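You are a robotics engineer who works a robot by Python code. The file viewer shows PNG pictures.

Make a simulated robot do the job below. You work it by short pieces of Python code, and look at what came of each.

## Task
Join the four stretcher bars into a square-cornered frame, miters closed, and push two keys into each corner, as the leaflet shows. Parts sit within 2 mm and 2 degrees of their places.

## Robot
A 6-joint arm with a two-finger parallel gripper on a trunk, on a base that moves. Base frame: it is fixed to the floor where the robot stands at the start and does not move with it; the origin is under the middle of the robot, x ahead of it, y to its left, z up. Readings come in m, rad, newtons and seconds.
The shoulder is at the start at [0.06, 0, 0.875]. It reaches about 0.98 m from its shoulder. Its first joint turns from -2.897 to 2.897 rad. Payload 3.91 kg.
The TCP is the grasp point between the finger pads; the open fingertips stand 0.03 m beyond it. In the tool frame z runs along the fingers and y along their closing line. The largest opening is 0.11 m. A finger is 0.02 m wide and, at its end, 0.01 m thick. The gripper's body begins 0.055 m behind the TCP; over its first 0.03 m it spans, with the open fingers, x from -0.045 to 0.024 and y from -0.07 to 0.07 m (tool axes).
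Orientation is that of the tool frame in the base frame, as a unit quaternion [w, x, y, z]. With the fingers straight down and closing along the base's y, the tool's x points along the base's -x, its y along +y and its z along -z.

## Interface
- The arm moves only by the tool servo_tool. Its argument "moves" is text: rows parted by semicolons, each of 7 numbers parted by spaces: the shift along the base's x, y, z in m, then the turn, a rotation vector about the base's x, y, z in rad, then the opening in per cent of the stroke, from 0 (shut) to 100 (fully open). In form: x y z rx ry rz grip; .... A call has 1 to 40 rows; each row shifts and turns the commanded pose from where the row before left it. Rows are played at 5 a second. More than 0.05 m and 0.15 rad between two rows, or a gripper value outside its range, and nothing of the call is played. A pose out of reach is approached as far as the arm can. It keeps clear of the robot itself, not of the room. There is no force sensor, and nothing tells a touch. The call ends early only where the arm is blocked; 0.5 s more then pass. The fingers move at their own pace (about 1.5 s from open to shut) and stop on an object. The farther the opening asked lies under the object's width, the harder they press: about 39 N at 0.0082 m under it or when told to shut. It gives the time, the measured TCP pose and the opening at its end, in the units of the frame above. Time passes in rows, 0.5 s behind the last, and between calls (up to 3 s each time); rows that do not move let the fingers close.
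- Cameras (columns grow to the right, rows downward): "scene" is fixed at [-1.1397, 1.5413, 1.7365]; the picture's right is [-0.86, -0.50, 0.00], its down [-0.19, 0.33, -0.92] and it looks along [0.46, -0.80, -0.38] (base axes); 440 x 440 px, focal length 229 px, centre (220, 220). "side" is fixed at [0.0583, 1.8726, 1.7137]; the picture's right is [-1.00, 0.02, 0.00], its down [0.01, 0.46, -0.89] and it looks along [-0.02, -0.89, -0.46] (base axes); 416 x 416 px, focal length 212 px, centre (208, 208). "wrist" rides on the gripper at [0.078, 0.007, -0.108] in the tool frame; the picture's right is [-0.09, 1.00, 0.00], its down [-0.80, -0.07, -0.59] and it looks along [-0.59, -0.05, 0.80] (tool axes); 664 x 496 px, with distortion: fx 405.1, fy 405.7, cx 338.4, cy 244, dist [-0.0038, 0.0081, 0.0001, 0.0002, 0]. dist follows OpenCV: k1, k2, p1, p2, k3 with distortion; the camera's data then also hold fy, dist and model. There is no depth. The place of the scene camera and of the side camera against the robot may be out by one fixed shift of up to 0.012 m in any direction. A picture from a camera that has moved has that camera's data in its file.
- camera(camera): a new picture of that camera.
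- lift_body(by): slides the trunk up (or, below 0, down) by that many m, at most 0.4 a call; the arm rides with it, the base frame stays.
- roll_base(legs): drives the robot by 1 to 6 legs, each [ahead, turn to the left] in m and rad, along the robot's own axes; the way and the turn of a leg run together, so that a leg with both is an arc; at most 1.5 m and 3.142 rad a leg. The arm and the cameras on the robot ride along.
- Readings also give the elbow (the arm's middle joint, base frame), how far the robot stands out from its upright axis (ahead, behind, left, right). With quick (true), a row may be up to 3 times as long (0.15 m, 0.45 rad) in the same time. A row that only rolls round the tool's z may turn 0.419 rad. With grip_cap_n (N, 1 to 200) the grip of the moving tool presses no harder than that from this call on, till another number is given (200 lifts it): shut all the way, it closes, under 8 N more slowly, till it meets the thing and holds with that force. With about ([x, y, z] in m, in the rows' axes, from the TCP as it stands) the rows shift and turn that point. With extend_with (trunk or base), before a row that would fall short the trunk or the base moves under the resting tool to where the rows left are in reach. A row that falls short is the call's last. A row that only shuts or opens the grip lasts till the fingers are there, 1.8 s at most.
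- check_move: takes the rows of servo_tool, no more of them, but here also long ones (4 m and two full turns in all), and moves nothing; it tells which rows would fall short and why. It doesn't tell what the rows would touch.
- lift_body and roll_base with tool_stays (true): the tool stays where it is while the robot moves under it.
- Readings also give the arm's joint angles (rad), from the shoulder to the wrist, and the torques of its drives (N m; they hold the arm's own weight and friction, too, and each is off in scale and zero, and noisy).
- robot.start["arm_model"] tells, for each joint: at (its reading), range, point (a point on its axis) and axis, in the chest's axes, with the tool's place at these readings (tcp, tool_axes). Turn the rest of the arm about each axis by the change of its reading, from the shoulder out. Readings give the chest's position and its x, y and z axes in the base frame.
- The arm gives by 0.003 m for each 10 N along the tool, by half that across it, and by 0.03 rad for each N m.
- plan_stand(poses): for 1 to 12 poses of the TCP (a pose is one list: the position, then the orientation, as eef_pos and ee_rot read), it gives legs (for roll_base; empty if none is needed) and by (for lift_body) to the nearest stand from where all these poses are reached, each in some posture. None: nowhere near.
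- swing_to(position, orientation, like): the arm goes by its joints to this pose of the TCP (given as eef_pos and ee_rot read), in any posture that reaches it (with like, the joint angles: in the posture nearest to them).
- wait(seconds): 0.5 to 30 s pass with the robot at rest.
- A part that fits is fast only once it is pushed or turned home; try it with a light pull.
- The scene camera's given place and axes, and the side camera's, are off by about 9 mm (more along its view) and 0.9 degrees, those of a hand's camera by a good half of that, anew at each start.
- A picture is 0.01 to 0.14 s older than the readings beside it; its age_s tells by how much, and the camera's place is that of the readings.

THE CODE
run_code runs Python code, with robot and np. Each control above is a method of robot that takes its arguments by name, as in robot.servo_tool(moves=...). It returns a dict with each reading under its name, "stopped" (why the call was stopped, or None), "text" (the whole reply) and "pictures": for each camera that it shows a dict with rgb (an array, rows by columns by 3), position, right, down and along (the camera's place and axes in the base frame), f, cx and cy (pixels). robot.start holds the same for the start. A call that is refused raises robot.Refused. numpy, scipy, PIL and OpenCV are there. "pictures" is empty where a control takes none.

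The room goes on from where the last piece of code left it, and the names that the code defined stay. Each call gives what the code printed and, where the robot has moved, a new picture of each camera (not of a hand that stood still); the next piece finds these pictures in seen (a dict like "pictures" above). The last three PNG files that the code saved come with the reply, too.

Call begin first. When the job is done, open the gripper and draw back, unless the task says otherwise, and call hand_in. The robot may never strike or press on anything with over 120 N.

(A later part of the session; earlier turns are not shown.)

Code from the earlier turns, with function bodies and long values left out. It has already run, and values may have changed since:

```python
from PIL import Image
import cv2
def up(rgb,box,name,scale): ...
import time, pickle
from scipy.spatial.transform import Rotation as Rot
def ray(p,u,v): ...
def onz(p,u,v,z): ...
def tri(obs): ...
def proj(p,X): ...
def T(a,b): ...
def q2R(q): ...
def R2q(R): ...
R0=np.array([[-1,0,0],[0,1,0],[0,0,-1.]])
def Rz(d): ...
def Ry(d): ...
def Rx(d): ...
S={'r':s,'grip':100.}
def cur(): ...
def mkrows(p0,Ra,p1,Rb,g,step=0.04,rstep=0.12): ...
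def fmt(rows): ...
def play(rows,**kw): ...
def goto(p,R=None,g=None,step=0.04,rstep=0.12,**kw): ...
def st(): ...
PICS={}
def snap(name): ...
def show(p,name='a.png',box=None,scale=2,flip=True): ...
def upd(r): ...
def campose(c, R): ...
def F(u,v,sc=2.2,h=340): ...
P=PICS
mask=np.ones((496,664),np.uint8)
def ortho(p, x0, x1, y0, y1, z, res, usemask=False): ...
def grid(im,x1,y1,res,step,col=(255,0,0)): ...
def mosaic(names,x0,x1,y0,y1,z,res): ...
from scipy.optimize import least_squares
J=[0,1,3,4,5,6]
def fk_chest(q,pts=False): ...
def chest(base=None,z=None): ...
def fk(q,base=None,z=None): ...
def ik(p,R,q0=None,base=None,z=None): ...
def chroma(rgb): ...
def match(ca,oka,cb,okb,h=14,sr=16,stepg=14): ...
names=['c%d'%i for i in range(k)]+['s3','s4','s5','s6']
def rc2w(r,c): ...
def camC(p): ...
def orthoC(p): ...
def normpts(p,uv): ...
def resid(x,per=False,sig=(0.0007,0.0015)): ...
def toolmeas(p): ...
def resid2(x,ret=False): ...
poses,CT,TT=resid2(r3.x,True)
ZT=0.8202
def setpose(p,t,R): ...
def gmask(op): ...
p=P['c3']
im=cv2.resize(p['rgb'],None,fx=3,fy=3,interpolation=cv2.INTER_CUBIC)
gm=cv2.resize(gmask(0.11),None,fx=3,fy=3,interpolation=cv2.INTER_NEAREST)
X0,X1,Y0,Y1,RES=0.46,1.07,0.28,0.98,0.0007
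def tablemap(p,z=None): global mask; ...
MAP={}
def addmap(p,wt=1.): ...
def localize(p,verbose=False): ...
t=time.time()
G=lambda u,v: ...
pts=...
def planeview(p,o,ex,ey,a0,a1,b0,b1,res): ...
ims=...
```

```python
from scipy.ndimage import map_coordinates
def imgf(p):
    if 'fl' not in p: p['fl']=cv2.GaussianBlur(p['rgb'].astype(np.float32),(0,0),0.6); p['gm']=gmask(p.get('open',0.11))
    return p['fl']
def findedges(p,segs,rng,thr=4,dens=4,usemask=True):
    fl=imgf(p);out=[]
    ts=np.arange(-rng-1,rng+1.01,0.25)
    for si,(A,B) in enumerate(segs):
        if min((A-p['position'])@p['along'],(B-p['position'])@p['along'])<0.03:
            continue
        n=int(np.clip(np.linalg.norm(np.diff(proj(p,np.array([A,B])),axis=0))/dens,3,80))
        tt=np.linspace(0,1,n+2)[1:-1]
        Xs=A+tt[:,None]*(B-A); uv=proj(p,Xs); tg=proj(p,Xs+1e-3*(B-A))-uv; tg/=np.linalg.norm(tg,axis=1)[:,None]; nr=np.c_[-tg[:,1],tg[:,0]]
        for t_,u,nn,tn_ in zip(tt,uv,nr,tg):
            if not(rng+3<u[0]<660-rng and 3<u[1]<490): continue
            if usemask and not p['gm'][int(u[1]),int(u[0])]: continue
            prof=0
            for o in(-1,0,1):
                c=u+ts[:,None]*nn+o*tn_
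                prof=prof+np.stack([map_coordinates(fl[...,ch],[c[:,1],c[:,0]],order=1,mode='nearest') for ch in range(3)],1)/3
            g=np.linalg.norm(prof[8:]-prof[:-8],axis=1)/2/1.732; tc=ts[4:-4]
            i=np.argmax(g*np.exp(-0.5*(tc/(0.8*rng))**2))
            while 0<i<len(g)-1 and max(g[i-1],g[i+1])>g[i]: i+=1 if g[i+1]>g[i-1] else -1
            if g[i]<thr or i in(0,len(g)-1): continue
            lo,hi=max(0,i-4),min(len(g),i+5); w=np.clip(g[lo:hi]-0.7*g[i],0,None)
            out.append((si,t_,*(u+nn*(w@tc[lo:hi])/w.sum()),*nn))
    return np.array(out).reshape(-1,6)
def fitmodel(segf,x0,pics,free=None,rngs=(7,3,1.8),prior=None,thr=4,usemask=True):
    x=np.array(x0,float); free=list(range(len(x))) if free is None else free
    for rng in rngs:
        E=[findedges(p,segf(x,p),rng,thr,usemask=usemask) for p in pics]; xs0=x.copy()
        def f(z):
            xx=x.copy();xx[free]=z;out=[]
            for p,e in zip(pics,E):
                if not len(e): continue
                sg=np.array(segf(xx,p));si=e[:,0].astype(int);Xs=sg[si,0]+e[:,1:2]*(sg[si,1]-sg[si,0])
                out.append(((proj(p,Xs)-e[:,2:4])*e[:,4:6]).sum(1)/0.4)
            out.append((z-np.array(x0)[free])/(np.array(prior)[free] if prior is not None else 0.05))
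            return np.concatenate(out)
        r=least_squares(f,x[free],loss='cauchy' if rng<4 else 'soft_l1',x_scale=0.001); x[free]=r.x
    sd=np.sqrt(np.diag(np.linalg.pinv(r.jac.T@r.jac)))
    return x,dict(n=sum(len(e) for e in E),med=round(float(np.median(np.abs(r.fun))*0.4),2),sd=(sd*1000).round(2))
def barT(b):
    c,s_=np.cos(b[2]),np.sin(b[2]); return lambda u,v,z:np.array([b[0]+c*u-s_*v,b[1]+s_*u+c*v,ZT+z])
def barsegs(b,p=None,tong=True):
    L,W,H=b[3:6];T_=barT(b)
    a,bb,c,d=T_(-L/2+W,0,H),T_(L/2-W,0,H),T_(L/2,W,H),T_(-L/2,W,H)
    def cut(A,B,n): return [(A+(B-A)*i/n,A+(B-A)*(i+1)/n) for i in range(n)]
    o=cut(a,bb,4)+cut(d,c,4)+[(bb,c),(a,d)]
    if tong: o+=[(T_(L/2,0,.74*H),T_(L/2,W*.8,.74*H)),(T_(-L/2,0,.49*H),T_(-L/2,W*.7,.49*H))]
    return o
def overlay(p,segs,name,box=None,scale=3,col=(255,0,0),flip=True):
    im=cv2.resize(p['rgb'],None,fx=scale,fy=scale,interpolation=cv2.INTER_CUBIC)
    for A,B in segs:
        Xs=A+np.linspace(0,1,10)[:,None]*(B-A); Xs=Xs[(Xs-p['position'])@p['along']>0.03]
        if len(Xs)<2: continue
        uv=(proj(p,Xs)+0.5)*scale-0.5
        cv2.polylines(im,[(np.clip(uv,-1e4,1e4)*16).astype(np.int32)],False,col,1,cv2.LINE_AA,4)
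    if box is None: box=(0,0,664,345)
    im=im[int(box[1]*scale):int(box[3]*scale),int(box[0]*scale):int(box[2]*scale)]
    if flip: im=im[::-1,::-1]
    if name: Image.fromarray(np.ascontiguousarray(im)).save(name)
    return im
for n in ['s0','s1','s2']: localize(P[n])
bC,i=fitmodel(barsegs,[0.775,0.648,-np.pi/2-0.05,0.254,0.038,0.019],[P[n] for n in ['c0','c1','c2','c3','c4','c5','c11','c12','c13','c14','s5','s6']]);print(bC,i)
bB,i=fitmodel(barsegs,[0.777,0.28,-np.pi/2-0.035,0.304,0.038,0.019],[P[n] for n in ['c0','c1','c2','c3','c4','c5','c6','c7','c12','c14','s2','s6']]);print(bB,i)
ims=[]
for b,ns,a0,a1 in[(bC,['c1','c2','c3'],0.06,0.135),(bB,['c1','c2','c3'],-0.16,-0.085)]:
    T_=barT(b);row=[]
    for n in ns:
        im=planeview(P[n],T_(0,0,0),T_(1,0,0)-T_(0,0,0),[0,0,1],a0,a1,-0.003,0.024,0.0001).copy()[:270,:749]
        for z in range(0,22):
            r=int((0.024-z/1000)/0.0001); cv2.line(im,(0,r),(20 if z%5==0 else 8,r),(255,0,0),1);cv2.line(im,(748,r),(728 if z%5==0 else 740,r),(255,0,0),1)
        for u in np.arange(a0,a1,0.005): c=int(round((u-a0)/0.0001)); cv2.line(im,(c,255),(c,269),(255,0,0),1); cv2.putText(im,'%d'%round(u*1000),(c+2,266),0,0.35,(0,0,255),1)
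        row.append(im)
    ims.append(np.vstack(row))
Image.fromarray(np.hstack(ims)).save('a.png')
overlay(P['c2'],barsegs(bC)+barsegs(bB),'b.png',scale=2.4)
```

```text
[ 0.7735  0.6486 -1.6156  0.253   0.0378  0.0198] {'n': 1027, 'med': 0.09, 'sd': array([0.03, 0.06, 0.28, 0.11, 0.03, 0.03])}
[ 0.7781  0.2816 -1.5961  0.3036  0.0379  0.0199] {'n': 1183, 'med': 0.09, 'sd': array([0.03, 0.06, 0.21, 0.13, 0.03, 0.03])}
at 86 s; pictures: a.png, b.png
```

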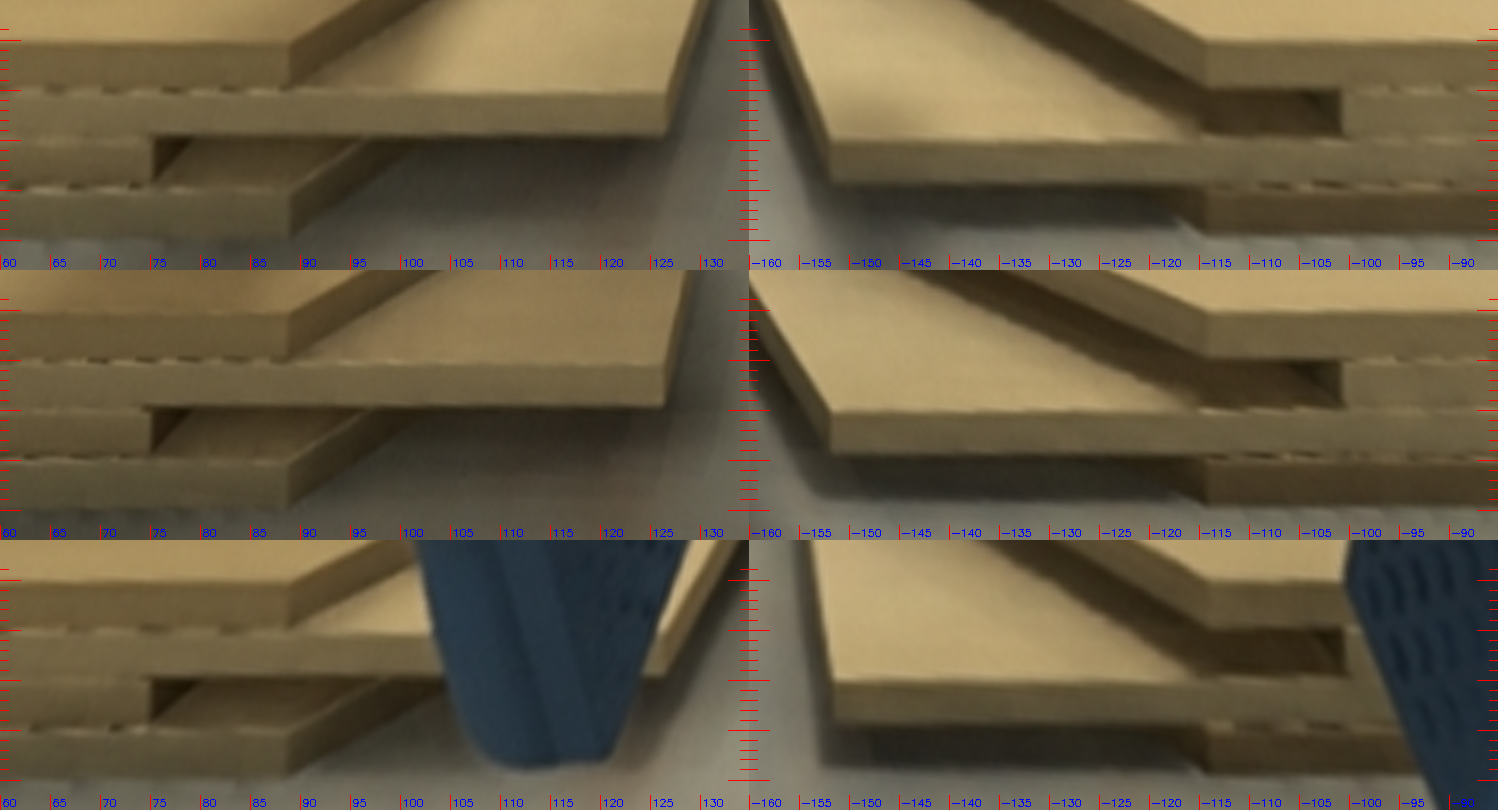

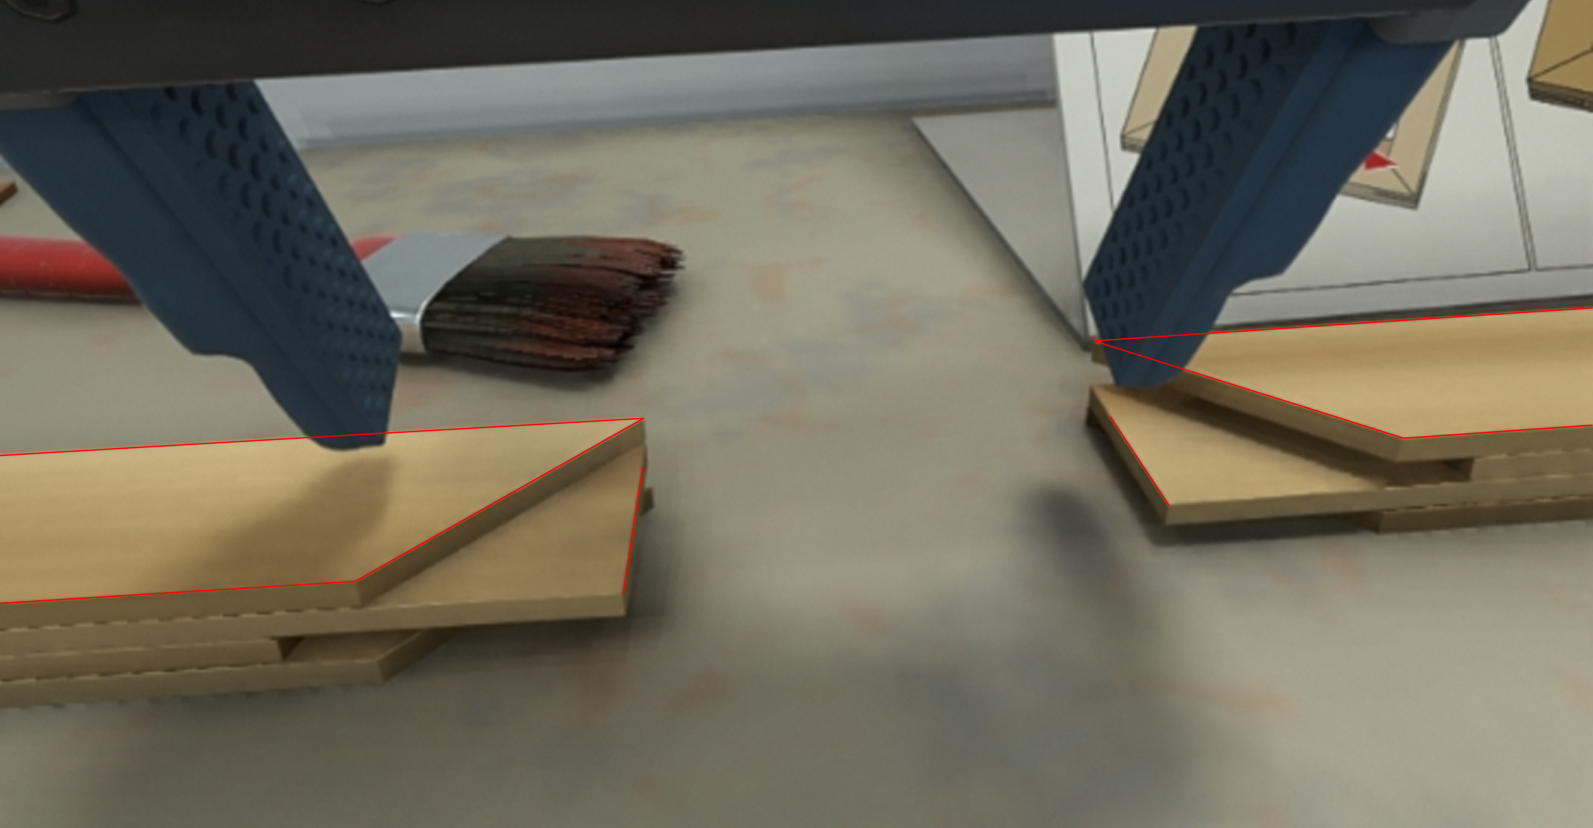

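```python
import warnings; warnings.filterwarnings('ignore')
def snap(name=None,loc=True,verbose=False):
    r=robot.camera(camera='wrist')
    p=r['pictures']['wrist']
    if 'eef_pos' in r: S['r']=r
    p['tcp'],p['R']=cur(); p['open']=S['r']['opening']; p['q']=S['r']['joint angles']; p['tq']=S['r']['joint torques']
    p['tm'],p['Rm']=toolmeas(p); setpose(p,p['tm'],p['Rm'])
    if loc: localize(p,verbose)
    if name: PICS[name]=p
    S['p']=p
    return p
goto([0.66,0.47,0.93],Ry(5)@R0); p=snap('k0',verbose=True)
goto([0.56,0.45,0.93],Ry(5)@R0); p=snap('k1',verbose=True)
goto([0.62,0.50,0.92],Ry(5)@R0); p=snap('k2',verbose=True)
ims=[]
for c,ns in[((0.688,0.47),['k0','k2','c9']),((0.657,0.543),['k0','k2','c12']),((0.59,0.43),['k1','k2','c8'])]:
    ims.append(np.vstack([grid(ortho(P[n],c[0]-0.035,c[0]+0.035,c[1]-0.04,c[1]+0.04,ZT+0.0045,0.0002),c[0]+0.035,c[1]+0.04,0.0002,0.02)[:350,:400] for n in ns]))
Image.fromarray(np.hstack(ims)).save('a.png')
```

```text
n 55 corr [-0.48 -0.05 -0.12 -0.18  0.38  0.06] sd [0.23 0.15 0.29 0.96 1.05 0.82] med 0.25
n 24 corr [ 0.28  0.35 -0.01 -0.06 -0.02  0.76] sd [0.16 0.16 0.23 0.95 0.98 0.85] med 0.26
n 56 corr [ 0.93  0.68  0.24  0.33  0.02 -0.5 ] sd [0.14 0.13 0.21 1.05 0.92 0.73] med 0.17
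at 90 s; pictures: scene, wrist, side, a.png
```

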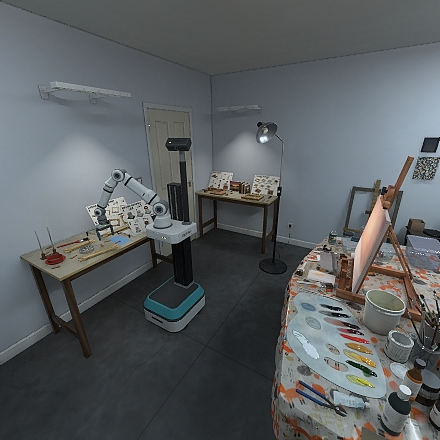

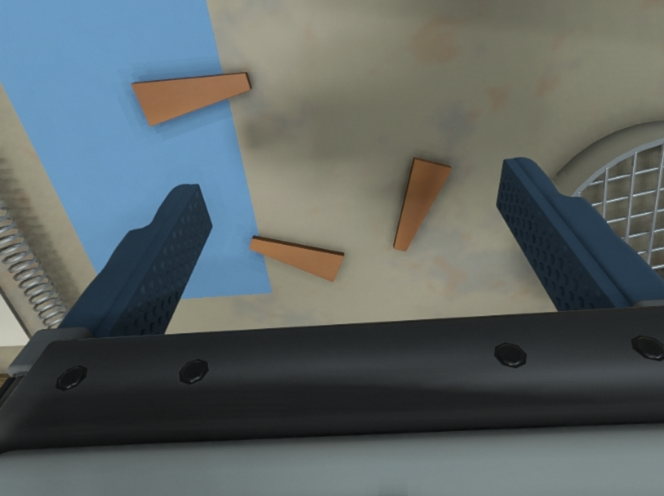

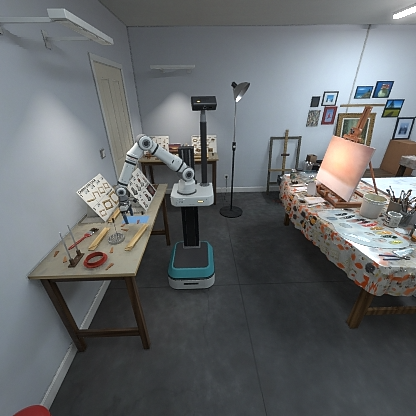

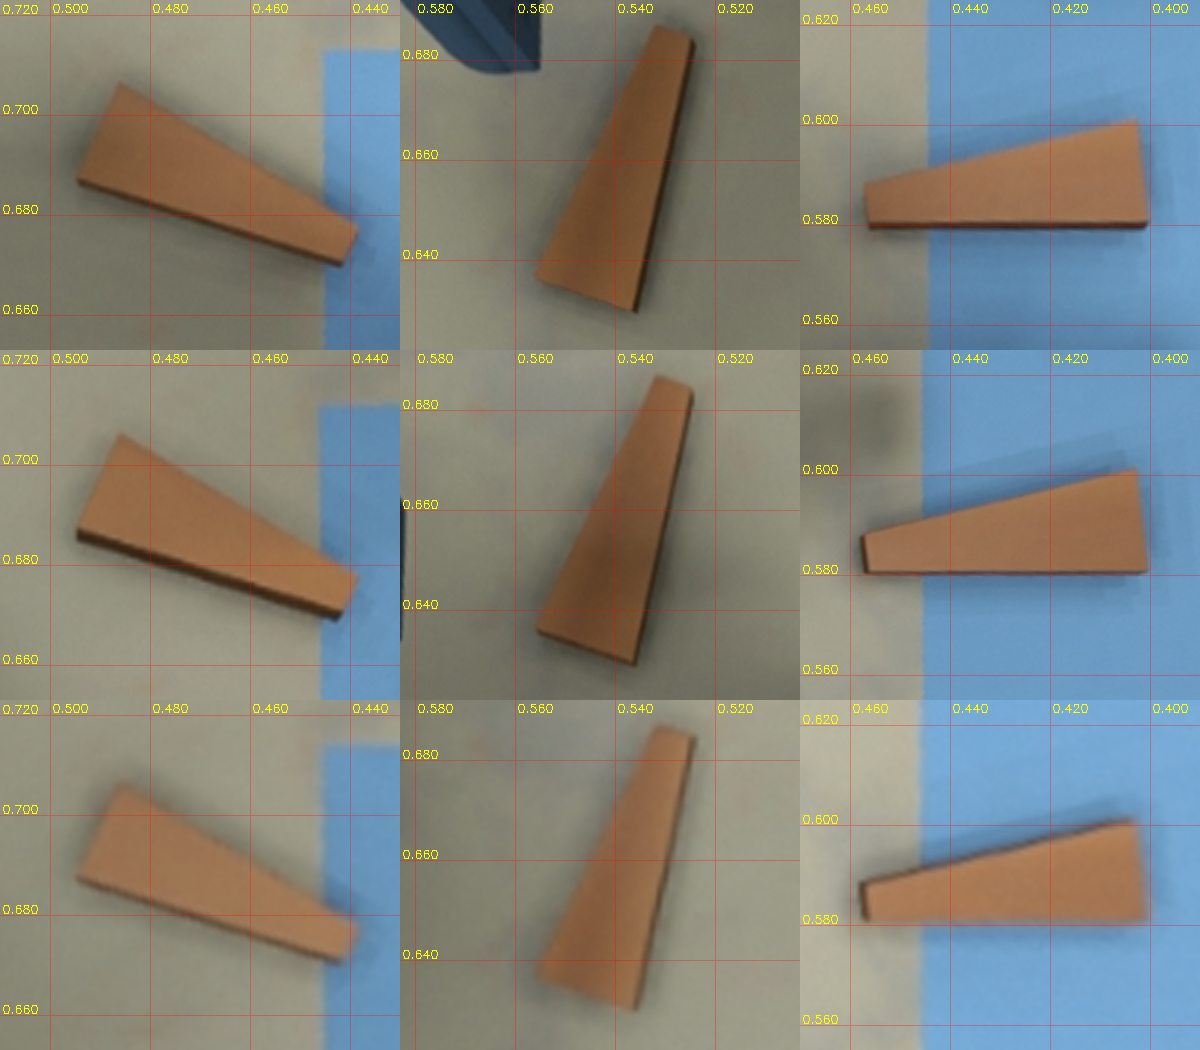

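```python
def keycorners(k):
    # k: x,y (butt centre), yaw (butt->tip), L, wtip, wbutt, ztop
    c,s_=np.cos(k[2]),np.sin(k[2]);T_=lambda u,v:np.array([k[0]+c*u-s_*v,k[1]+s_*u+c*v,ZT+k[6]])
    return [T_(0,-k[5]/2),T_(k[3],-k[4]/2),T_(k[3],k[4]/2),T_(0,k[5]/2)]
def keysegs(k,p=None,th=None):
    # silhouette edges: far edges on top, near edges at the bottom
    c=keycorners(k);o=[]
    for i in range(4):
        A,B=c[i],c[(i+1)%4];n=np.cross(B-A,[0,0,1.])
        if p is not None and n@(p['position']-A)>0:
            dz=np.array([0,0,k[6]-(k[7] if len(k)>7 else 0.0003)]);A,B=A-dz,B-dz
        o.append((A+(B-A)*0.04,B-(B-A)*0.04))
    return o
def keysegs2(k,p):
    c=keycorners(k);o=[]
    for i in range(4):
        A,B=c[i],c[(i+1)%4];n=np.cross(B-A,[0,0,1.]);n/=np.linalg.norm(n)
        v=p['position']-A;v/=np.linalg.norm(v)
        A,B=A+(B-A)*0.04,B-(B-A)*0.04
        if n@v<0: o.append((A,B))
        elif n@v>0.3:
            dz=np.array([0,0,k[6]-k[7]]);o+=[(A,B),(A-dz,B-dz)]
    return o
ks=[[0.6965,0.490,np.arctan2(-0.0225,-0.05)-np.pi/2*0,0,0,0,0]]
def kinit(b,t): return [b[0],b[1],np.arctan2(t[1]-b[1],t[0]-b[0]),0.0555,0.0075,0.0205,0.0045,0.0002]
pp=[P[n] for n in ['k0','k1','k2','c3','c4','c6','c7','c8','c9','c10','c11','c12','c13']]
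KE={}
for nm,b,t in[('a',(0.6965,0.490),(0.674,0.440)),('b',(0.633,0.546),(0.6855,0.528)),('c',(0.5908,0.4016),(0.5843,0.4567))]:
    k0=kinit(b,t); vis={id(p):[None] for p in pp}
    def sf(k,p,k0=k0):
        c0=keycorners(k0);c=keycorners(k);o=[]
        for i in range(4):
            n=np.cross(c0[(i+1)%4]-c0[i],[0,0,1.]);n/=np.linalg.norm(n);v=p['position']-c0[i];v/=np.linalg.norm(v)
            A,B=c[i],c[(i+1)%4];A,B=A+(B-A)*0.04,B-(B-A)*0.04
            if n@v<0: o.append((A,B))
            elif n@v>0.3: dz=np.array([0,0,k[6]-k[7]]);o+=[(A,B),(A-dz,B-dz)]
        return o
    kk,i=fitmodel(sf,k0,pp,rngs=(2.5,1.8,1.5));print(kk*1000,i);KE[nm]=kk
# leaflet plane
A=tri([(P['l5'],*G(525,502)),(P['l6'],*G(1152,447))])[0];B=tri([(P['l5'],*G(936,463)),(P['l6'],*G(1532,410))])[0];C=tri([(P['l5'],*G(571,748)),(P['l6'],*G(1120,692))])[0]
print(A,B,C)
Hm=cv2.getPerspectiveTransform(np.float32([G(525,502),G(936,463),G(931,708),G(571,748)]),np.float32([(40,40),(40+1216,40),(40+1216,40+1016),(40,40+1016)]))
im=cv2.warpPerspective(P['l5']['rgb'],Hm,(1296,1096),flags=cv2.INTER_CUBIC);Image.fromarray(im).save('a.png')
```

```text
[  696.9986   490.4303 -1994.0913    55.6556     7.8205    20.992      4.7265     0.6312] {'n': 409, 'med': 0.15, 'sd': array([0.06, 0.05, 1.27, 0.1 , 0.09, 0.08, 0.1 , 0.12])}
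[ 633.1925  546.7206 -332.9238   56.142     7.551    20.8179    4.2707   -0.3866] {'n': 322, 'med': 0.15, 'sd': array([0.09, 0.08, 1.45, 0.14, 0.1 , 0.1 , 0.16, 0.24])}
[ 590.9831  401.522  1690.4232   56.2757    7.6804   21.0189    4.8505    0.7831] {'n': 287, 'med': 0.1, 'sd': array([0.05, 0.06, 1.62, 0.15, 0.11, 0.1 , 0.11, 0.16])}
[0.9069 0.1482 0.9258] [0.9082 0.0248 0.9255] [0.8553 0.148  0.8361]
at 90 s; pictures: a.png
```

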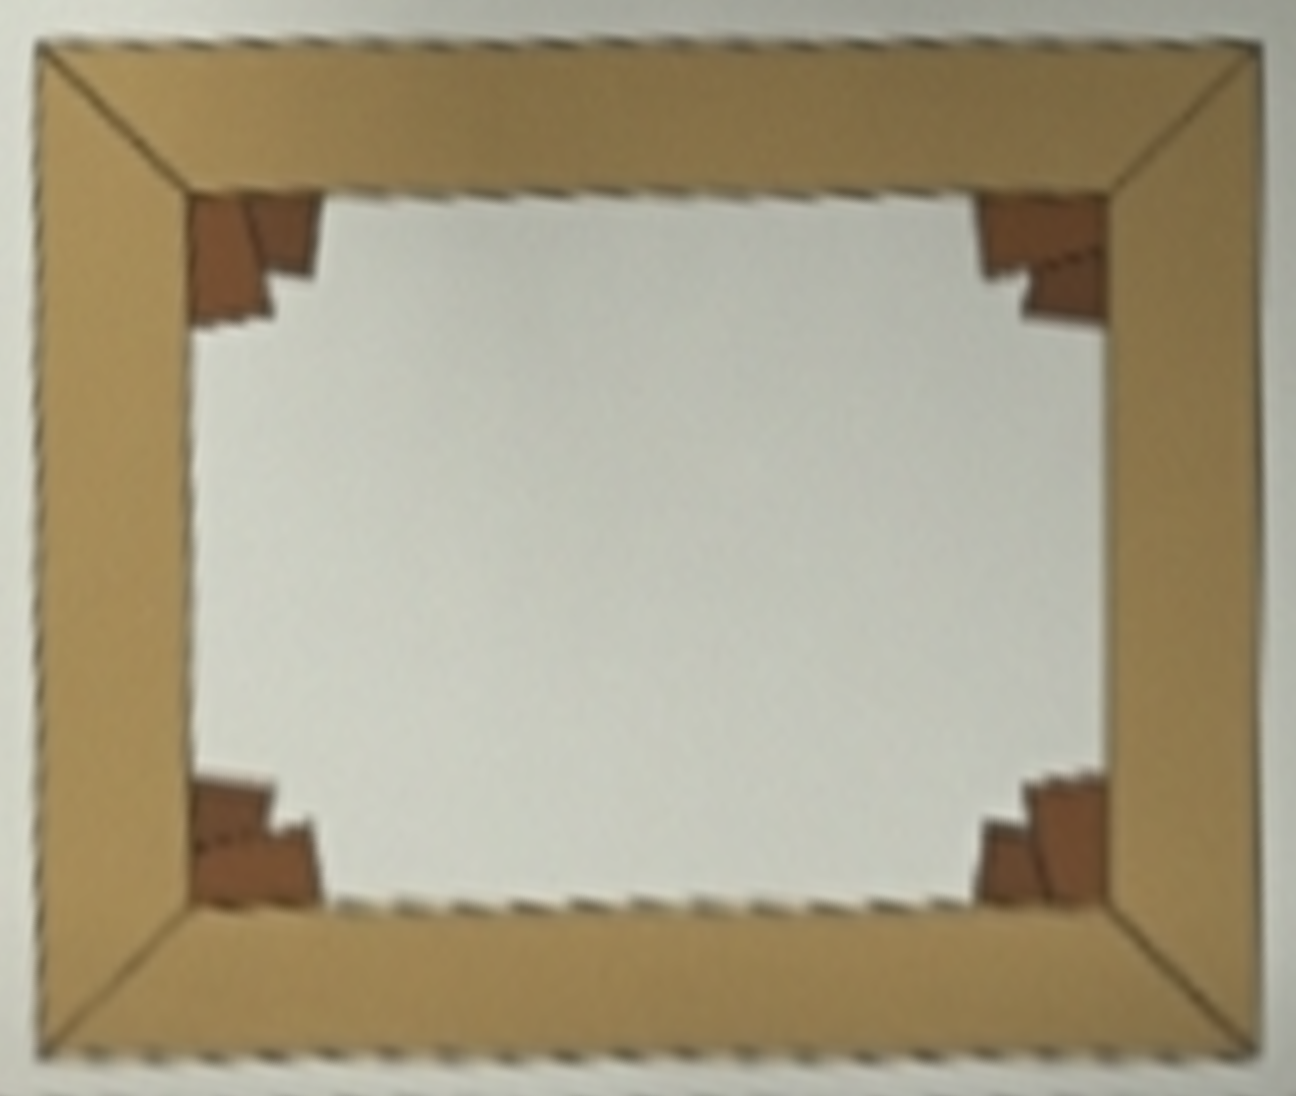

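```python
def rel(d,rv=(0,0,0),g=None,n=1,**kw):
    g=S['grip'] if g is None else g
    return play([list(np.array(d,float)/n)+list(np.array(rv,float)/n)+[g]]*n,**kw)
def rv0(R,Rref=R0): return np.degrees(Rot.from_matrix(R@Rref.T).as_rotvec())
goto([0.70,0.49,0.92],R0)
p0=snap()
for d in [(0,0,0),(0,0,0),(0,0,-.0003),(0,0,-.0003),(0,0,-.0003),(0,0,-.001),(0,0,.0003),(0,0,.0003),(0,0,.001),(.0005,0,0),(.0005,0,0),(0,.0005,0),(0,.0005,0),(-.001,-.001,0),(0,0,-.01),(0,0,.01)]:
    rel(d);p=snap(); print(np.array(d)*1000,'->',((p['t']-p0['t'])*1000).round(2),rv0(p['Rt']).round(2),p['nm'],p['sd'][:3].round(2),'raw',((p['tm']-p0['t'])*1000).round(1),p['q'],p['tq'])
```

```text
[0 0 0] -> [ 0.   -0.09 -0.21] [-0.35  0.15 -0.32] 83 [0.14 0.12 0.16] raw [ 0.8  0.  -0.6] [1.107, 0.799, 0.0, 1.723, -0.007, 0.625, 0.48] [-0.79, -16.55, -0.33, -6.25, -0.18, -0.16, 0.04]
[0 0 0] -> [-0.11  0.17 -0.19] [-0.39  0.17 -0.31] 90 [0.13 0.13 0.16] raw [ 0.3  0.  -0.8] [1.105, 0.798, 0.0, 1.724, -0.007, 0.625, 0.48] [-0.19, -16.06, -0.39, -6.53, -0.13, -0.12, 0.05]
[ 0.   0.  -0.3] -> [-0.14  0.21 -0.27] [-0.39  0.17 -0.32] 85 [0.14 0.13 0.16] raw [ 0.2  0.1 -0.9] [1.105, 0.798, 0.0, 1.724, -0.007, 0.625, 0.48] [-0.38, -15.54, -0.19, -6.92, -0.09, -0.03, 0.03]
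[ 0.   0.  -0.3] -> [ 0.63 -0.55 -0.72] [-0.32  0.15 -0.3 ] 84 [0.13 0.13 0.16] raw [ 0.3 -1.  -0.7] [1.107, 0.801, 0.0, 1.721, -0.007, 0.625, 0.478] [-0.34, -16.25, -0.45, -6.17, -0.02, -0.14, -0.03]
[ 0.   0.  -0.3] -> [ 0.35  0.29 -2.03] [-0.37  0.19 -0.31] 85 [0.13 0.13 0.16] raw [ 0.5  0.5 -2.3] [1.107, 0.803, 0.0, 1.721, -0.007, 0.623, 0.48] [-0.52, -15.98, -0.27, -6.46, -0.18, -0.15, 0.04]
[ 0.  0. -1.] -> [ 0.32  0.39 -2.09] [-0.37  0.19 -0.31] 89 [0.13 0.13 0.15] raw [ 0.5  0.5 -2.4] [1.105, 0.803, 0.0, 1.721, -0.007, 0.623, 0.48] [-0.45, -15.7, -0.41, -6.93, -0.07, -0.08, 0.02]
[0.  0.  0.3] -> [ 0.4   0.4  -2.29] [-0.37  0.18 -0.3 ] 84 [0.13 0.14 0.16] raw [ 0.5  0.6 -2.6] [1.105, 0.803, 0.0, 1.721, -0.007, 0.623, 0.48] [-0.42, -15.93, -0.22, -6.78, -0.04, -0.02, -0.02]
[0.  0.  0.3] -> [ 0.35  0.45 -2.22] [-0.37  0.18 -0.31] 87 [0.12 0.13 0.16] raw [ 0.6  0.6 -2.6] [1.105, 0.803, 0.0, 1.721, -0.007, 0.623, 0.48] [-0.33, -16.18, -0.42, -6.7, -0.06, -0.04, -0.04]
[0. 0. 1.] -> [ 0.33  0.42 -1.31] [-0.34  0.15 -0.29] 78 [0.14 0.13 0.17] raw [ 1.2  0.2 -1.5] [1.105, 0.801, 0.0, 1.721, -0.007, 0.623, 0.48] [-0.29, -16.36, -0.3, -6.46, -0.05, 0.0, 0.04]
[0.5 0.  0. ] -> [ 0.89 -0.37 -1.46] [-0.34  0.19 -0.31] 86 [0.12 0.13 0.15] raw [ 0.6 -0.2 -1.2] [1.107, 0.803, 0.0, 1.721, -0.007, 0.625, 0.478] [0.03, -15.91, -0.26, -6.83, 0.02, -0.03, 0.0]
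[0.5 0.  0. ] -> [ 2.01  0.24 -1.86] [-0.41  0.23 -0.33] 84 [0.12 0.12 0.15] raw [ 1.4  0.7 -2.1] [1.107, 0.805, 0.0, 1.717, -0.007, 0.627, 0.478] [-0.27, -16.1, -0.28, -6.77, -0.04, 0.01, 0.01]
[0.  0.5 0. ] -> [ 1.99  0.24 -1.81] [-0.41  0.23 -0.32] 87 [0.12 0.12 0.15] raw [ 1.3  0.7 -2. ] [1.107, 0.805, 0.0, 1.717, -0.007, 0.627, 0.478] [-0.58, -16.1, -0.34, -6.4, -0.05, -0.12, -0.01]
[0.  0.5 0. ] -> [ 1.47  1.1  -1.84] [-0.38  0.21 -0.31] 85 [0.13 0.13 0.16] raw [ 1.7  0.7 -2. ] [1.105, 0.805, 0.0, 1.717, -0.007, 0.625, 0.48] [-0.54, -15.92, -0.57, -6.6, -0.08, -0.09, 0.04]
[-1. -1.  0.] -> [ 0.66  0.55 -1.03] [-0.3   0.18 -0.31] 85 [0.12 0.13 0.15] raw [ 0.3  1.2 -1. ] [1.105, 0.803, 0.0, 1.721, -0.007, 0.625, 0.48] [-0.32, -16.23, -0.49, -6.62, -0.06, -0.08, 0.03]
[  0.   0. -10.] -> [  0.81   0.78 -11.86] [-0.4   0.27 -0.34] 72 [0.13 0.12 0.16] raw [  1.2   1.1 -11.8] [1.105, 0.822, 0.0, 1.717, -0.007, 0.609, 0.48] [-0.4, -16.25, -0.3, -6.45, -0.11, -0.14, 0.03]
[ 0.  0. 10.] -> [ 0.5   1.78 -1.51] [-0.36  0.19 -0.33] 84 [0.13 0.13 0.16] raw [-0.2  1.4 -1.8] [1.103, 0.803, 0.0, 1.721, -0.007, 0.625, 0.482] [-0.18, -15.81, -0.5, -6.89, -0.05, 0.03, -0.01]
at 97 s; pictures: scene, wrist, side
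```

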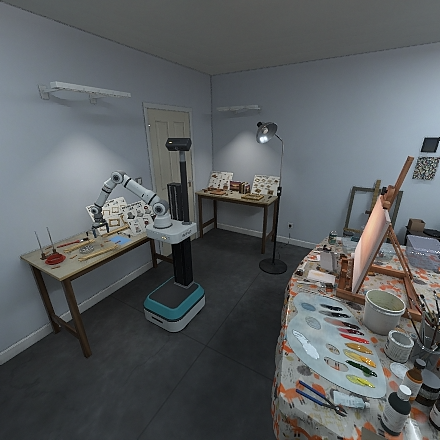

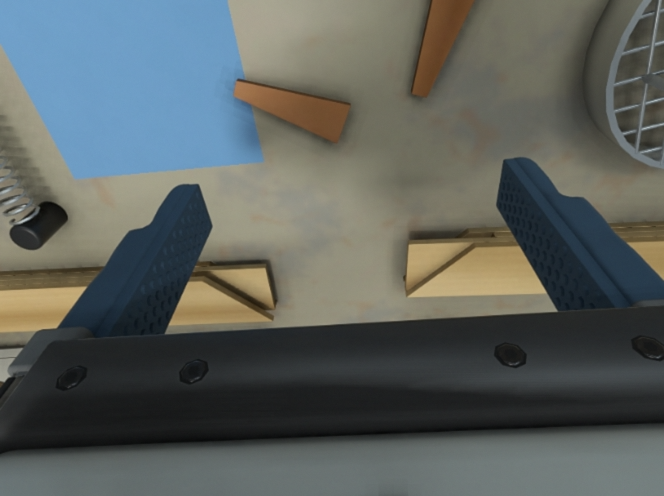

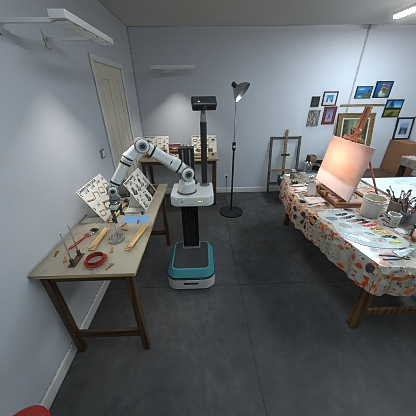

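```python
def jac(q):
    p,R=fk(q);Jm=np.zeros((6,6))
    for i,j in enumerate(J):
        q2=np.array(q,float);q2[j]+=1e-5;p2,R2=fk(q2);Jm[:,i]=np.r_[p2-p,Rot.from_matrix(R2@R.T).as_rotvec()]/1e-5
    return Jm
p0=snap();Jm=jac(p0['q']);print(Jm)
def rep(tag):
    p=snap();d=np.r_[p['t']-p0['t'],Rot.from_matrix(p['Rt']@p0['Rt'].T).as_rotvec()]
    print(tag,(d[:3]*1000).round(2),'read',np.degrees(np.array(p['q'])-p0['q'])[J].round(1))
for i in range(4): rel((0,0,0),n=2);rep('zero')
for ji,st_ in[(0,0.04),(2,0.04)]:
    for sg in[1]*7+[-1]*7:
        d=Jm[:,ji]*np.radians(st_)*sg; rel(d[:3],d[3:]); rep('j%d %+.2f'%(ji,st_*sg))
```

```text
[[ 0.2522 -0.2086 -0.432  -0.0551 -0.1822  0.    ]
 [-0.4973 -0.1062 -0.2199  0.1066 -0.094  -0.    ]
 [ 0.     -0.5576 -0.2437 -0.0005  0.0015 -0.    ]
 [-0.     -0.4537 -0.4537  0.5161 -0.4587 -0.0046]
 [ 0.      0.8912  0.8912  0.2628  0.8886 -0.0069]
 [-1.     -0.     -0.     -0.8152 -0.004  -1.    ]]
zero [-0.21 -0.14 -0.02] read [ 0.   0.  -0.1  0.   0.   0. ]
zero [-0.21 -0.2  -0.1 ] read [ 0.   0.  -0.1  0.   0.   0. ]
zero [-0.24 -0.14 -0.05] read [ 0.   0.  -0.1  0.   0.   0. ]
zero [-0.28 -0.14  0.01] read [ 0.   0.  -0.1  0.   0.   0. ]
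j0 +0.04 [ 0.2  -0.94  0.73] read [ 0.1 -0.1 -0.1  0.   0.1 -0.1]
j0 +0.04 [ 0.84 -1.66  0.69] read [ 0.2  0.  -0.1  0.   0.1 -0.2]
j0 +0.04 [ 1.   -1.79  0.46] read [ 0.2  0.  -0.1  0.   0.1 -0.2]
j0 +0.04 [ 0.64 -3.18  0.45] read [ 0.3 -0.1  0.1  0.  -0.1 -0.3]
j0 +0.04 [ 1.09 -3.75  0.34] read [ 0.4 -0.1  0.   0.   0.  -0.4]
j0 +0.04 [ 1.19 -3.85  0.24] read [ 0.4 -0.1  0.   0.   0.  -0.4]
j0 +0.04 [ 1.17 -3.85  0.3 ] read [ 0.4 -0.1  0.   0.   0.  -0.4]
j0 -0.04 [ 1.24 -3.85  0.2 ] read [ 0.4 -0.1  0.   0.   0.  -0.4]
j0 -0.04 [ 1.23 -3.84  0.23] read [ 0.4 -0.1  0.   0.   0.  -0.4]
j0 -0.04 [ 0.72 -3.03  0.16] read [ 0.3  0.   0.   0.  -0.1 -0.3]
j0 -0.04 [ 0.64 -2.99  0.11] read [ 0.3  0.   0.   0.  -0.1 -0.3]
j0 -0.04 [ 1.04 -1.36 -0.21] read [ 0.2  0.1 -0.2  0.   0.  -0.2]
j0 -0.04 [ 0.29 -2.   -0.45] read [ 0.2  0.   0.   0.  -0.1 -0.2]
j0 -0.04 [ 0.32 -2.07  0.43] read [ 0.2 -0.1  0.   0.   0.  -0.2]
j2 +0.04 [ 0.36 -2.03  0.51] read [ 0.2 -0.1  0.   0.   0.  -0.2]
j2 +0.04 [-0.39 -2.35  0.4 ] read [ 0.2 -0.1  0.2  0.  -0.1 -0.2]
j2 +0.04 [-0.35 -2.32  0.4 ] read [ 0.2 -0.1  0.2  0.  -0.1 -0.2]
j2 +0.04 [-1.25 -2.78  0.17] read [ 0.2 -0.2  0.4  0.  -0.3 -0.2]
j2 +0.04 [-1.17 -2.77 -0.02] read [ 0.2 -0.2  0.4  0.  -0.3 -0.2]
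j2 +0.04 [-2.02 -3.12 -0.28] read [ 0.2 -0.2  0.6  0.  -0.4 -0.2]
j2 +0.04 [-1.99 -3.12 -0.41] read [ 0.2 -0.2  0.6  0.  -0.4 -0.2]
j2 -0.04 [-1.95 -3.07 -0.55] read [ 0.2 -0.2  0.6  0.  -0.4 -0.2]
j2 -0.04 [-2.04 -3.09 -0.48] read [ 0.2 -0.2  0.6  0.  -0.4 -0.2]
j2 -0.04 [-1.04 -2.62 -0.87] read [ 0.2 -0.1  0.3  0.  -0.3 -0.2]
j2 -0.04 [-1.06 -2.61 -0.91] read [ 0.2 -0.1  0.3  0.  -0.3 -0.2]
j2 -0.04 [-0.03 -1.99  0.04] read [ 0.2 -0.1  0.1  0.  -0.1 -0.2]
j2 -0.04 [-0.01 -1.94 -0.21] read [ 0.2 -0.1  0.1  0.  -0.1 -0.2]
j2 -0.04 [-0.06 -1.95 -0.22] read [ 0.2  0.   0.1  0.  -0.1 -0.2]
at 110 s; pictures: scene, wrist, side
```

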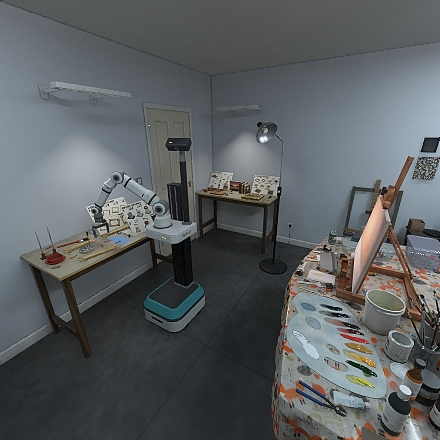

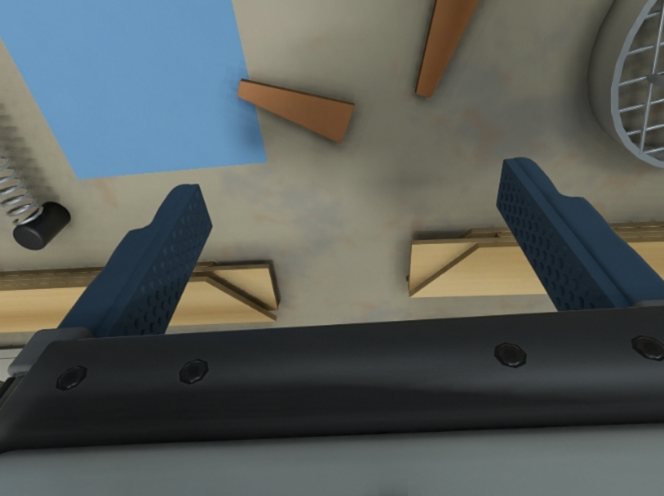

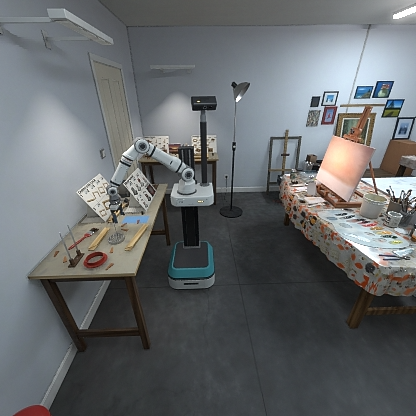

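```python
rel((-.004,0,0));p0=snap();cum=np.zeros(3)
rng=np.random.default_rng(0)
def step(d,n=1):
    global cum
    rel(np.array(d)/1000,n=n);cum=cum+d;p=snap();m=(p['t']-p0['t'])*1000
    print(np.round(cum,2),'err',(m-cum).round(2),rv0(p['Rt']).round(2),'rawerr',((p['tm']-p0['t'])*1000-cum).round(1))
for i in range(8):
    step([4,0,0.25]);step([-4,0,0])
print()
for i in range(4):
    step([0,4,-0.25]);step([0,-4,0])
print()
for i in range(3):
    step([8,0,0],8);step([-8,0,0],8)
```

```text
[4.   0.   0.25] err [-0.29 -0.28  0.41] [-0.33  0.18 -0.32] rawerr [ 1.  -0.1  1. ]
[0.   0.   0.25] err [-0.21  0.2   0.34] [-0.33  0.08 -0.35] rawerr [-0.8  0.1  0. ]
[4.  0.  0.5] err [-1.07 -0.49 -0.09] [-0.42  0.22 -0.34] rawerr [-1.4 -0.8 -0.1]
[0.  0.  0.5] err [0.14 0.34 0.28] [-0.37  0.28 -0.29] rawerr [ 0.2  0.7 -0.6]
[4.   0.   0.75] err [-0.68 -0.49 -0.07] [-0.33  0.25 -0.3 ] rawerr [-0.6 -0.9  0.2]
[0.   0.   0.75] err [-0.37 -0.07 -0.1 ] [-0.38  0.23 -0.29] rawerr [-0.9  0.6 -1.4]
[4. 0. 1.] err [-0.85 -0.8  -0.57] [-0.38  0.21 -0.33] rawerr [-1.2 -0.7 -0.8]
[0. 0. 1.] err [-0.96 -0.61  0.62] [-0.34  0.14 -0.29] rawerr [-1.2 -0.3  0.3]
[4.   0.   1.25] err [-0.52 -0.8  -0.25] [-0.34  0.24 -0.31] rawerr [-0.4 -1.2 -0.4]
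[0.   0.   1.25] err [-0.48 -0.05  0.09] [-0.37  0.2  -0.33] rawerr [-0.3 -0.3 -0.1]
[4.  0.  1.5] err [-0.93 -0.57 -0.05] [-0.34  0.24 -0.34] rawerr [-0.8 -0.8 -0. ]
[0.  0.  1.5] err [-1.07 -0.15 -0.07] [-0.37  0.17 -0.33] rawerr [-1.7 -0.3 -0.7]
[4.   0.   1.75] err [-0.89 -0.65 -0.73] [-0.34  0.22 -0.34] rawerr [-0.5 -1.1 -0.7]
[0.   0.   1.75] err [-1.05 -1.47 -0.57] [-0.37  0.19 -0.32] rawerr [-1.1 -1.2 -1.2]
[4. 0. 2.] err [-0.51 -1.47 -0.38] [-0.34  0.19 -0.36] rawerr [-0.6 -1.5  0. ]
[0. 0. 2.] err [-0.32 -1.38 -0.01] [-0.36  0.19 -0.29] rawerr [-0.4 -1.2  0.1]

[0.   4.   1.75] err [ 0.04 -0.68  0.31] [-0.35  0.19 -0.31] rawerr [ 0.  -0.8  0.8]
[0.   0.   1.75] err [-0.04 -0.65  0.38] [-0.28  0.23 -0.33] rawerr [-0.1 -0.   0.4]
[0.  4.  1.5] err [-0.49 -0.08  0.58] [-0.33  0.18 -0.26] rawerr [-0.7 -0.1  0.3]
[0.  0.  1.5] err [-0.38 -0.07  0.48] [-0.37  0.29 -0.29] rawerr [-0.8  0.6  0.1]
[0.   4.   1.25] err [ 0.55 -0.92  0.35] [-0.36  0.22 -0.3 ] rawerr [ 1.6 -0.9  0.4]
[0.   0.   1.25] err [-0.19 -0.14  0.84] [-0.34  0.15 -0.33] rawerr [-0.1  0.4  0.5]
[0. 4. 1.] err [ 0.48 -1.03 -0.24] [-0.36  0.19 -0.3 ] rawerr [-0.1 -0.7 -0.3]
[0. 0. 1.] err [-0.21 -0.26  0.89] [-0.36  0.21 -0.32] rawerr [-0.8  0.   0.9]

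[8. 0. 1.] err [-0.25 -0.49  0.09] [-0.36  0.22 -0.32] rawerr [-0.3  0.2 -0.2]
[0. 0. 1.] err [-0.19 -0.76  0.43] [-0.34  0.17 -0.3 ] rawerr [ 0.4 -0.6  0.3]
[8. 0. 1.] err [-1.06 -0.28  0.19] [-0.33  0.22 -0.32] rawerr [-0.7 -0.8  0.7]
[0. 0. 1.] err [ 0.04 -0.63  0.34] [-0.28  0.17 -0.31] rawerr [-0.3 -0.4  0.6]
[8. 0. 1.] err [-1.02 -0.31  0.74] [-0.31  0.2  -0.3 ] rawerr [-0.1 -0.9  1. ]
[0. 0. 1.] err [-0.67 -0.37 -0.13] [-0.36  0.22 -0.31] rawerr [-0.8  0.1 -0.2]
at 135 s; pictures: scene, wrist, side
```

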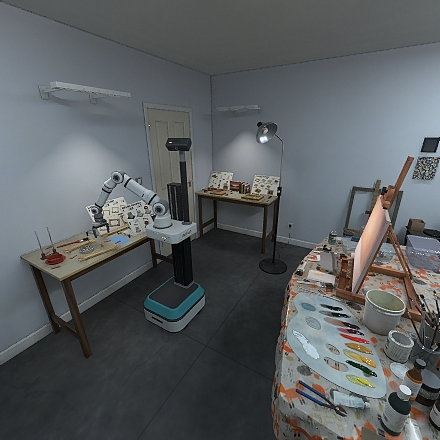

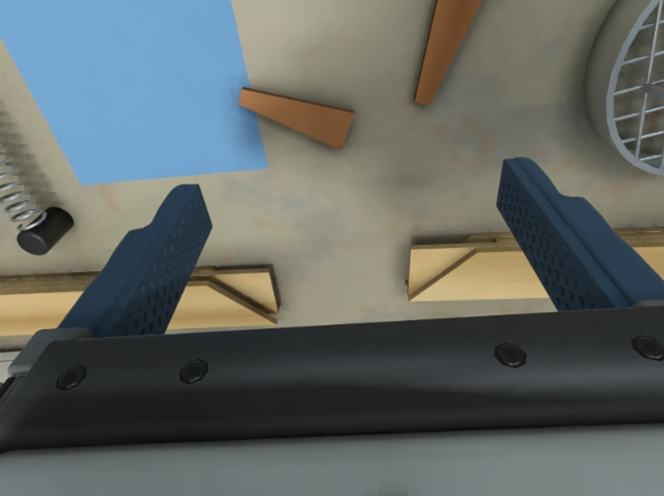

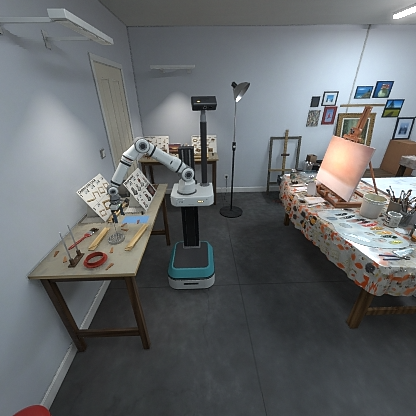

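```python
def sync(p=None):
    p=p or snap(); S['cp']=p['t'].copy(); S['cR']=p['Rt'].copy(); return p
def play(rows,**kw):
    for i in range(0,len(rows),40):
        r=upd(robot.servo_tool(moves=fmt(rows[i:i+40]),**kw))
        for w in rows[i:i+40]:
            S['cp']=S['cp']+np.array(w[:3]); S['cR']=Rot.from_rotvec(w[3:6]).as_matrix()@S['cR']
        S['grip']=rows[i:i+40][-1][6]
        if r.get('stopped') or 'out of reach' in r['text']:
            S['cp'],S['cR']=cur(); raise RuntimeError('move cut short: '+r['text'])
    return r
def goto(p,R=None,g=None,step=0.04,rstep=0.12,**kw):
    if R is None: R=S['cR']
    if g is None: g=S['grip']
    return play(mkrows(S['cp'],S['cR'],p,R,g,step,rstep),**kw)
def G_(w): return float(np.clip(w/0.11*100,0,100))
def grip(w,**kw): return play([[0,0,0,0,0,0,G_(w)]],**kw)
sync()
goto([0.745,0.48,0.875],R0,g=G_(0.03)); grip(0.03)
for z in [0.860,0.854,0.852,0.851,0.850,0.849,0.848,0.847,0.846,0.845]:
    goto([0.745,0.48,z],step=0.004);p=snap()
    print(z,p['t'],rv0(p['Rt']).round(2),p['nm'],p['open'],p['tq'])
    if p['t'][2]-z>0.002: break
show(p,box=(0,0,664,345),scale=2.4)
goto([0.745,0.48,0.87])
```

```text
0.86 [0.7458 0.4793 0.8598] [ 0.11  0.02 -0.07] 33 0.0302 [-0.23, -18.05, -0.39, -6.82, 0.0, -0.06, -0.01]
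0.854 [0.7447 0.48   0.8542] [ 0.18 -0.04 -0.02] 36 0.0302 [-0.34, -17.69, -0.35, -5.92, -0.09, -0.11, 0.02]
0.852 [0.7452 0.4791 0.8529] [ 0.12 -0.09 -0.08] 28 0.0302 [-0.45, -17.26, -0.39, -6.8, -0.06, -0.14, 0.03]
0.851 [0.7452 0.4792 0.8514] [ 0.14 -0.02 -0.05] 27 0.0302 [-0.62, -17.61, -0.47, -6.59, -0.06, -0.13, 0.05]
0.85 [0.7452 0.4792 0.8502] [ 0.14 -0.04 -0.09] 23 0.0302 [-0.38, -17.64, -0.18, -6.76, -0.13, -0.14, 0.03]
0.849 [0.7452 0.4792 0.8503] [ 0.15 -0.05 -0.07] 28 0.0302 [-0.25, -17.36, -0.2, -6.76, -0.04, -0.11, -0.01]
0.848 [0.7453 0.4792 0.8501] [ 0.14 -0.06 -0.09] 28 0.0302 [-0.25, -15.55, -0.15, -5.8, -0.2, -0.26, 0.05]
at 141 s; pictures: scene, wrist, side, a.png
```

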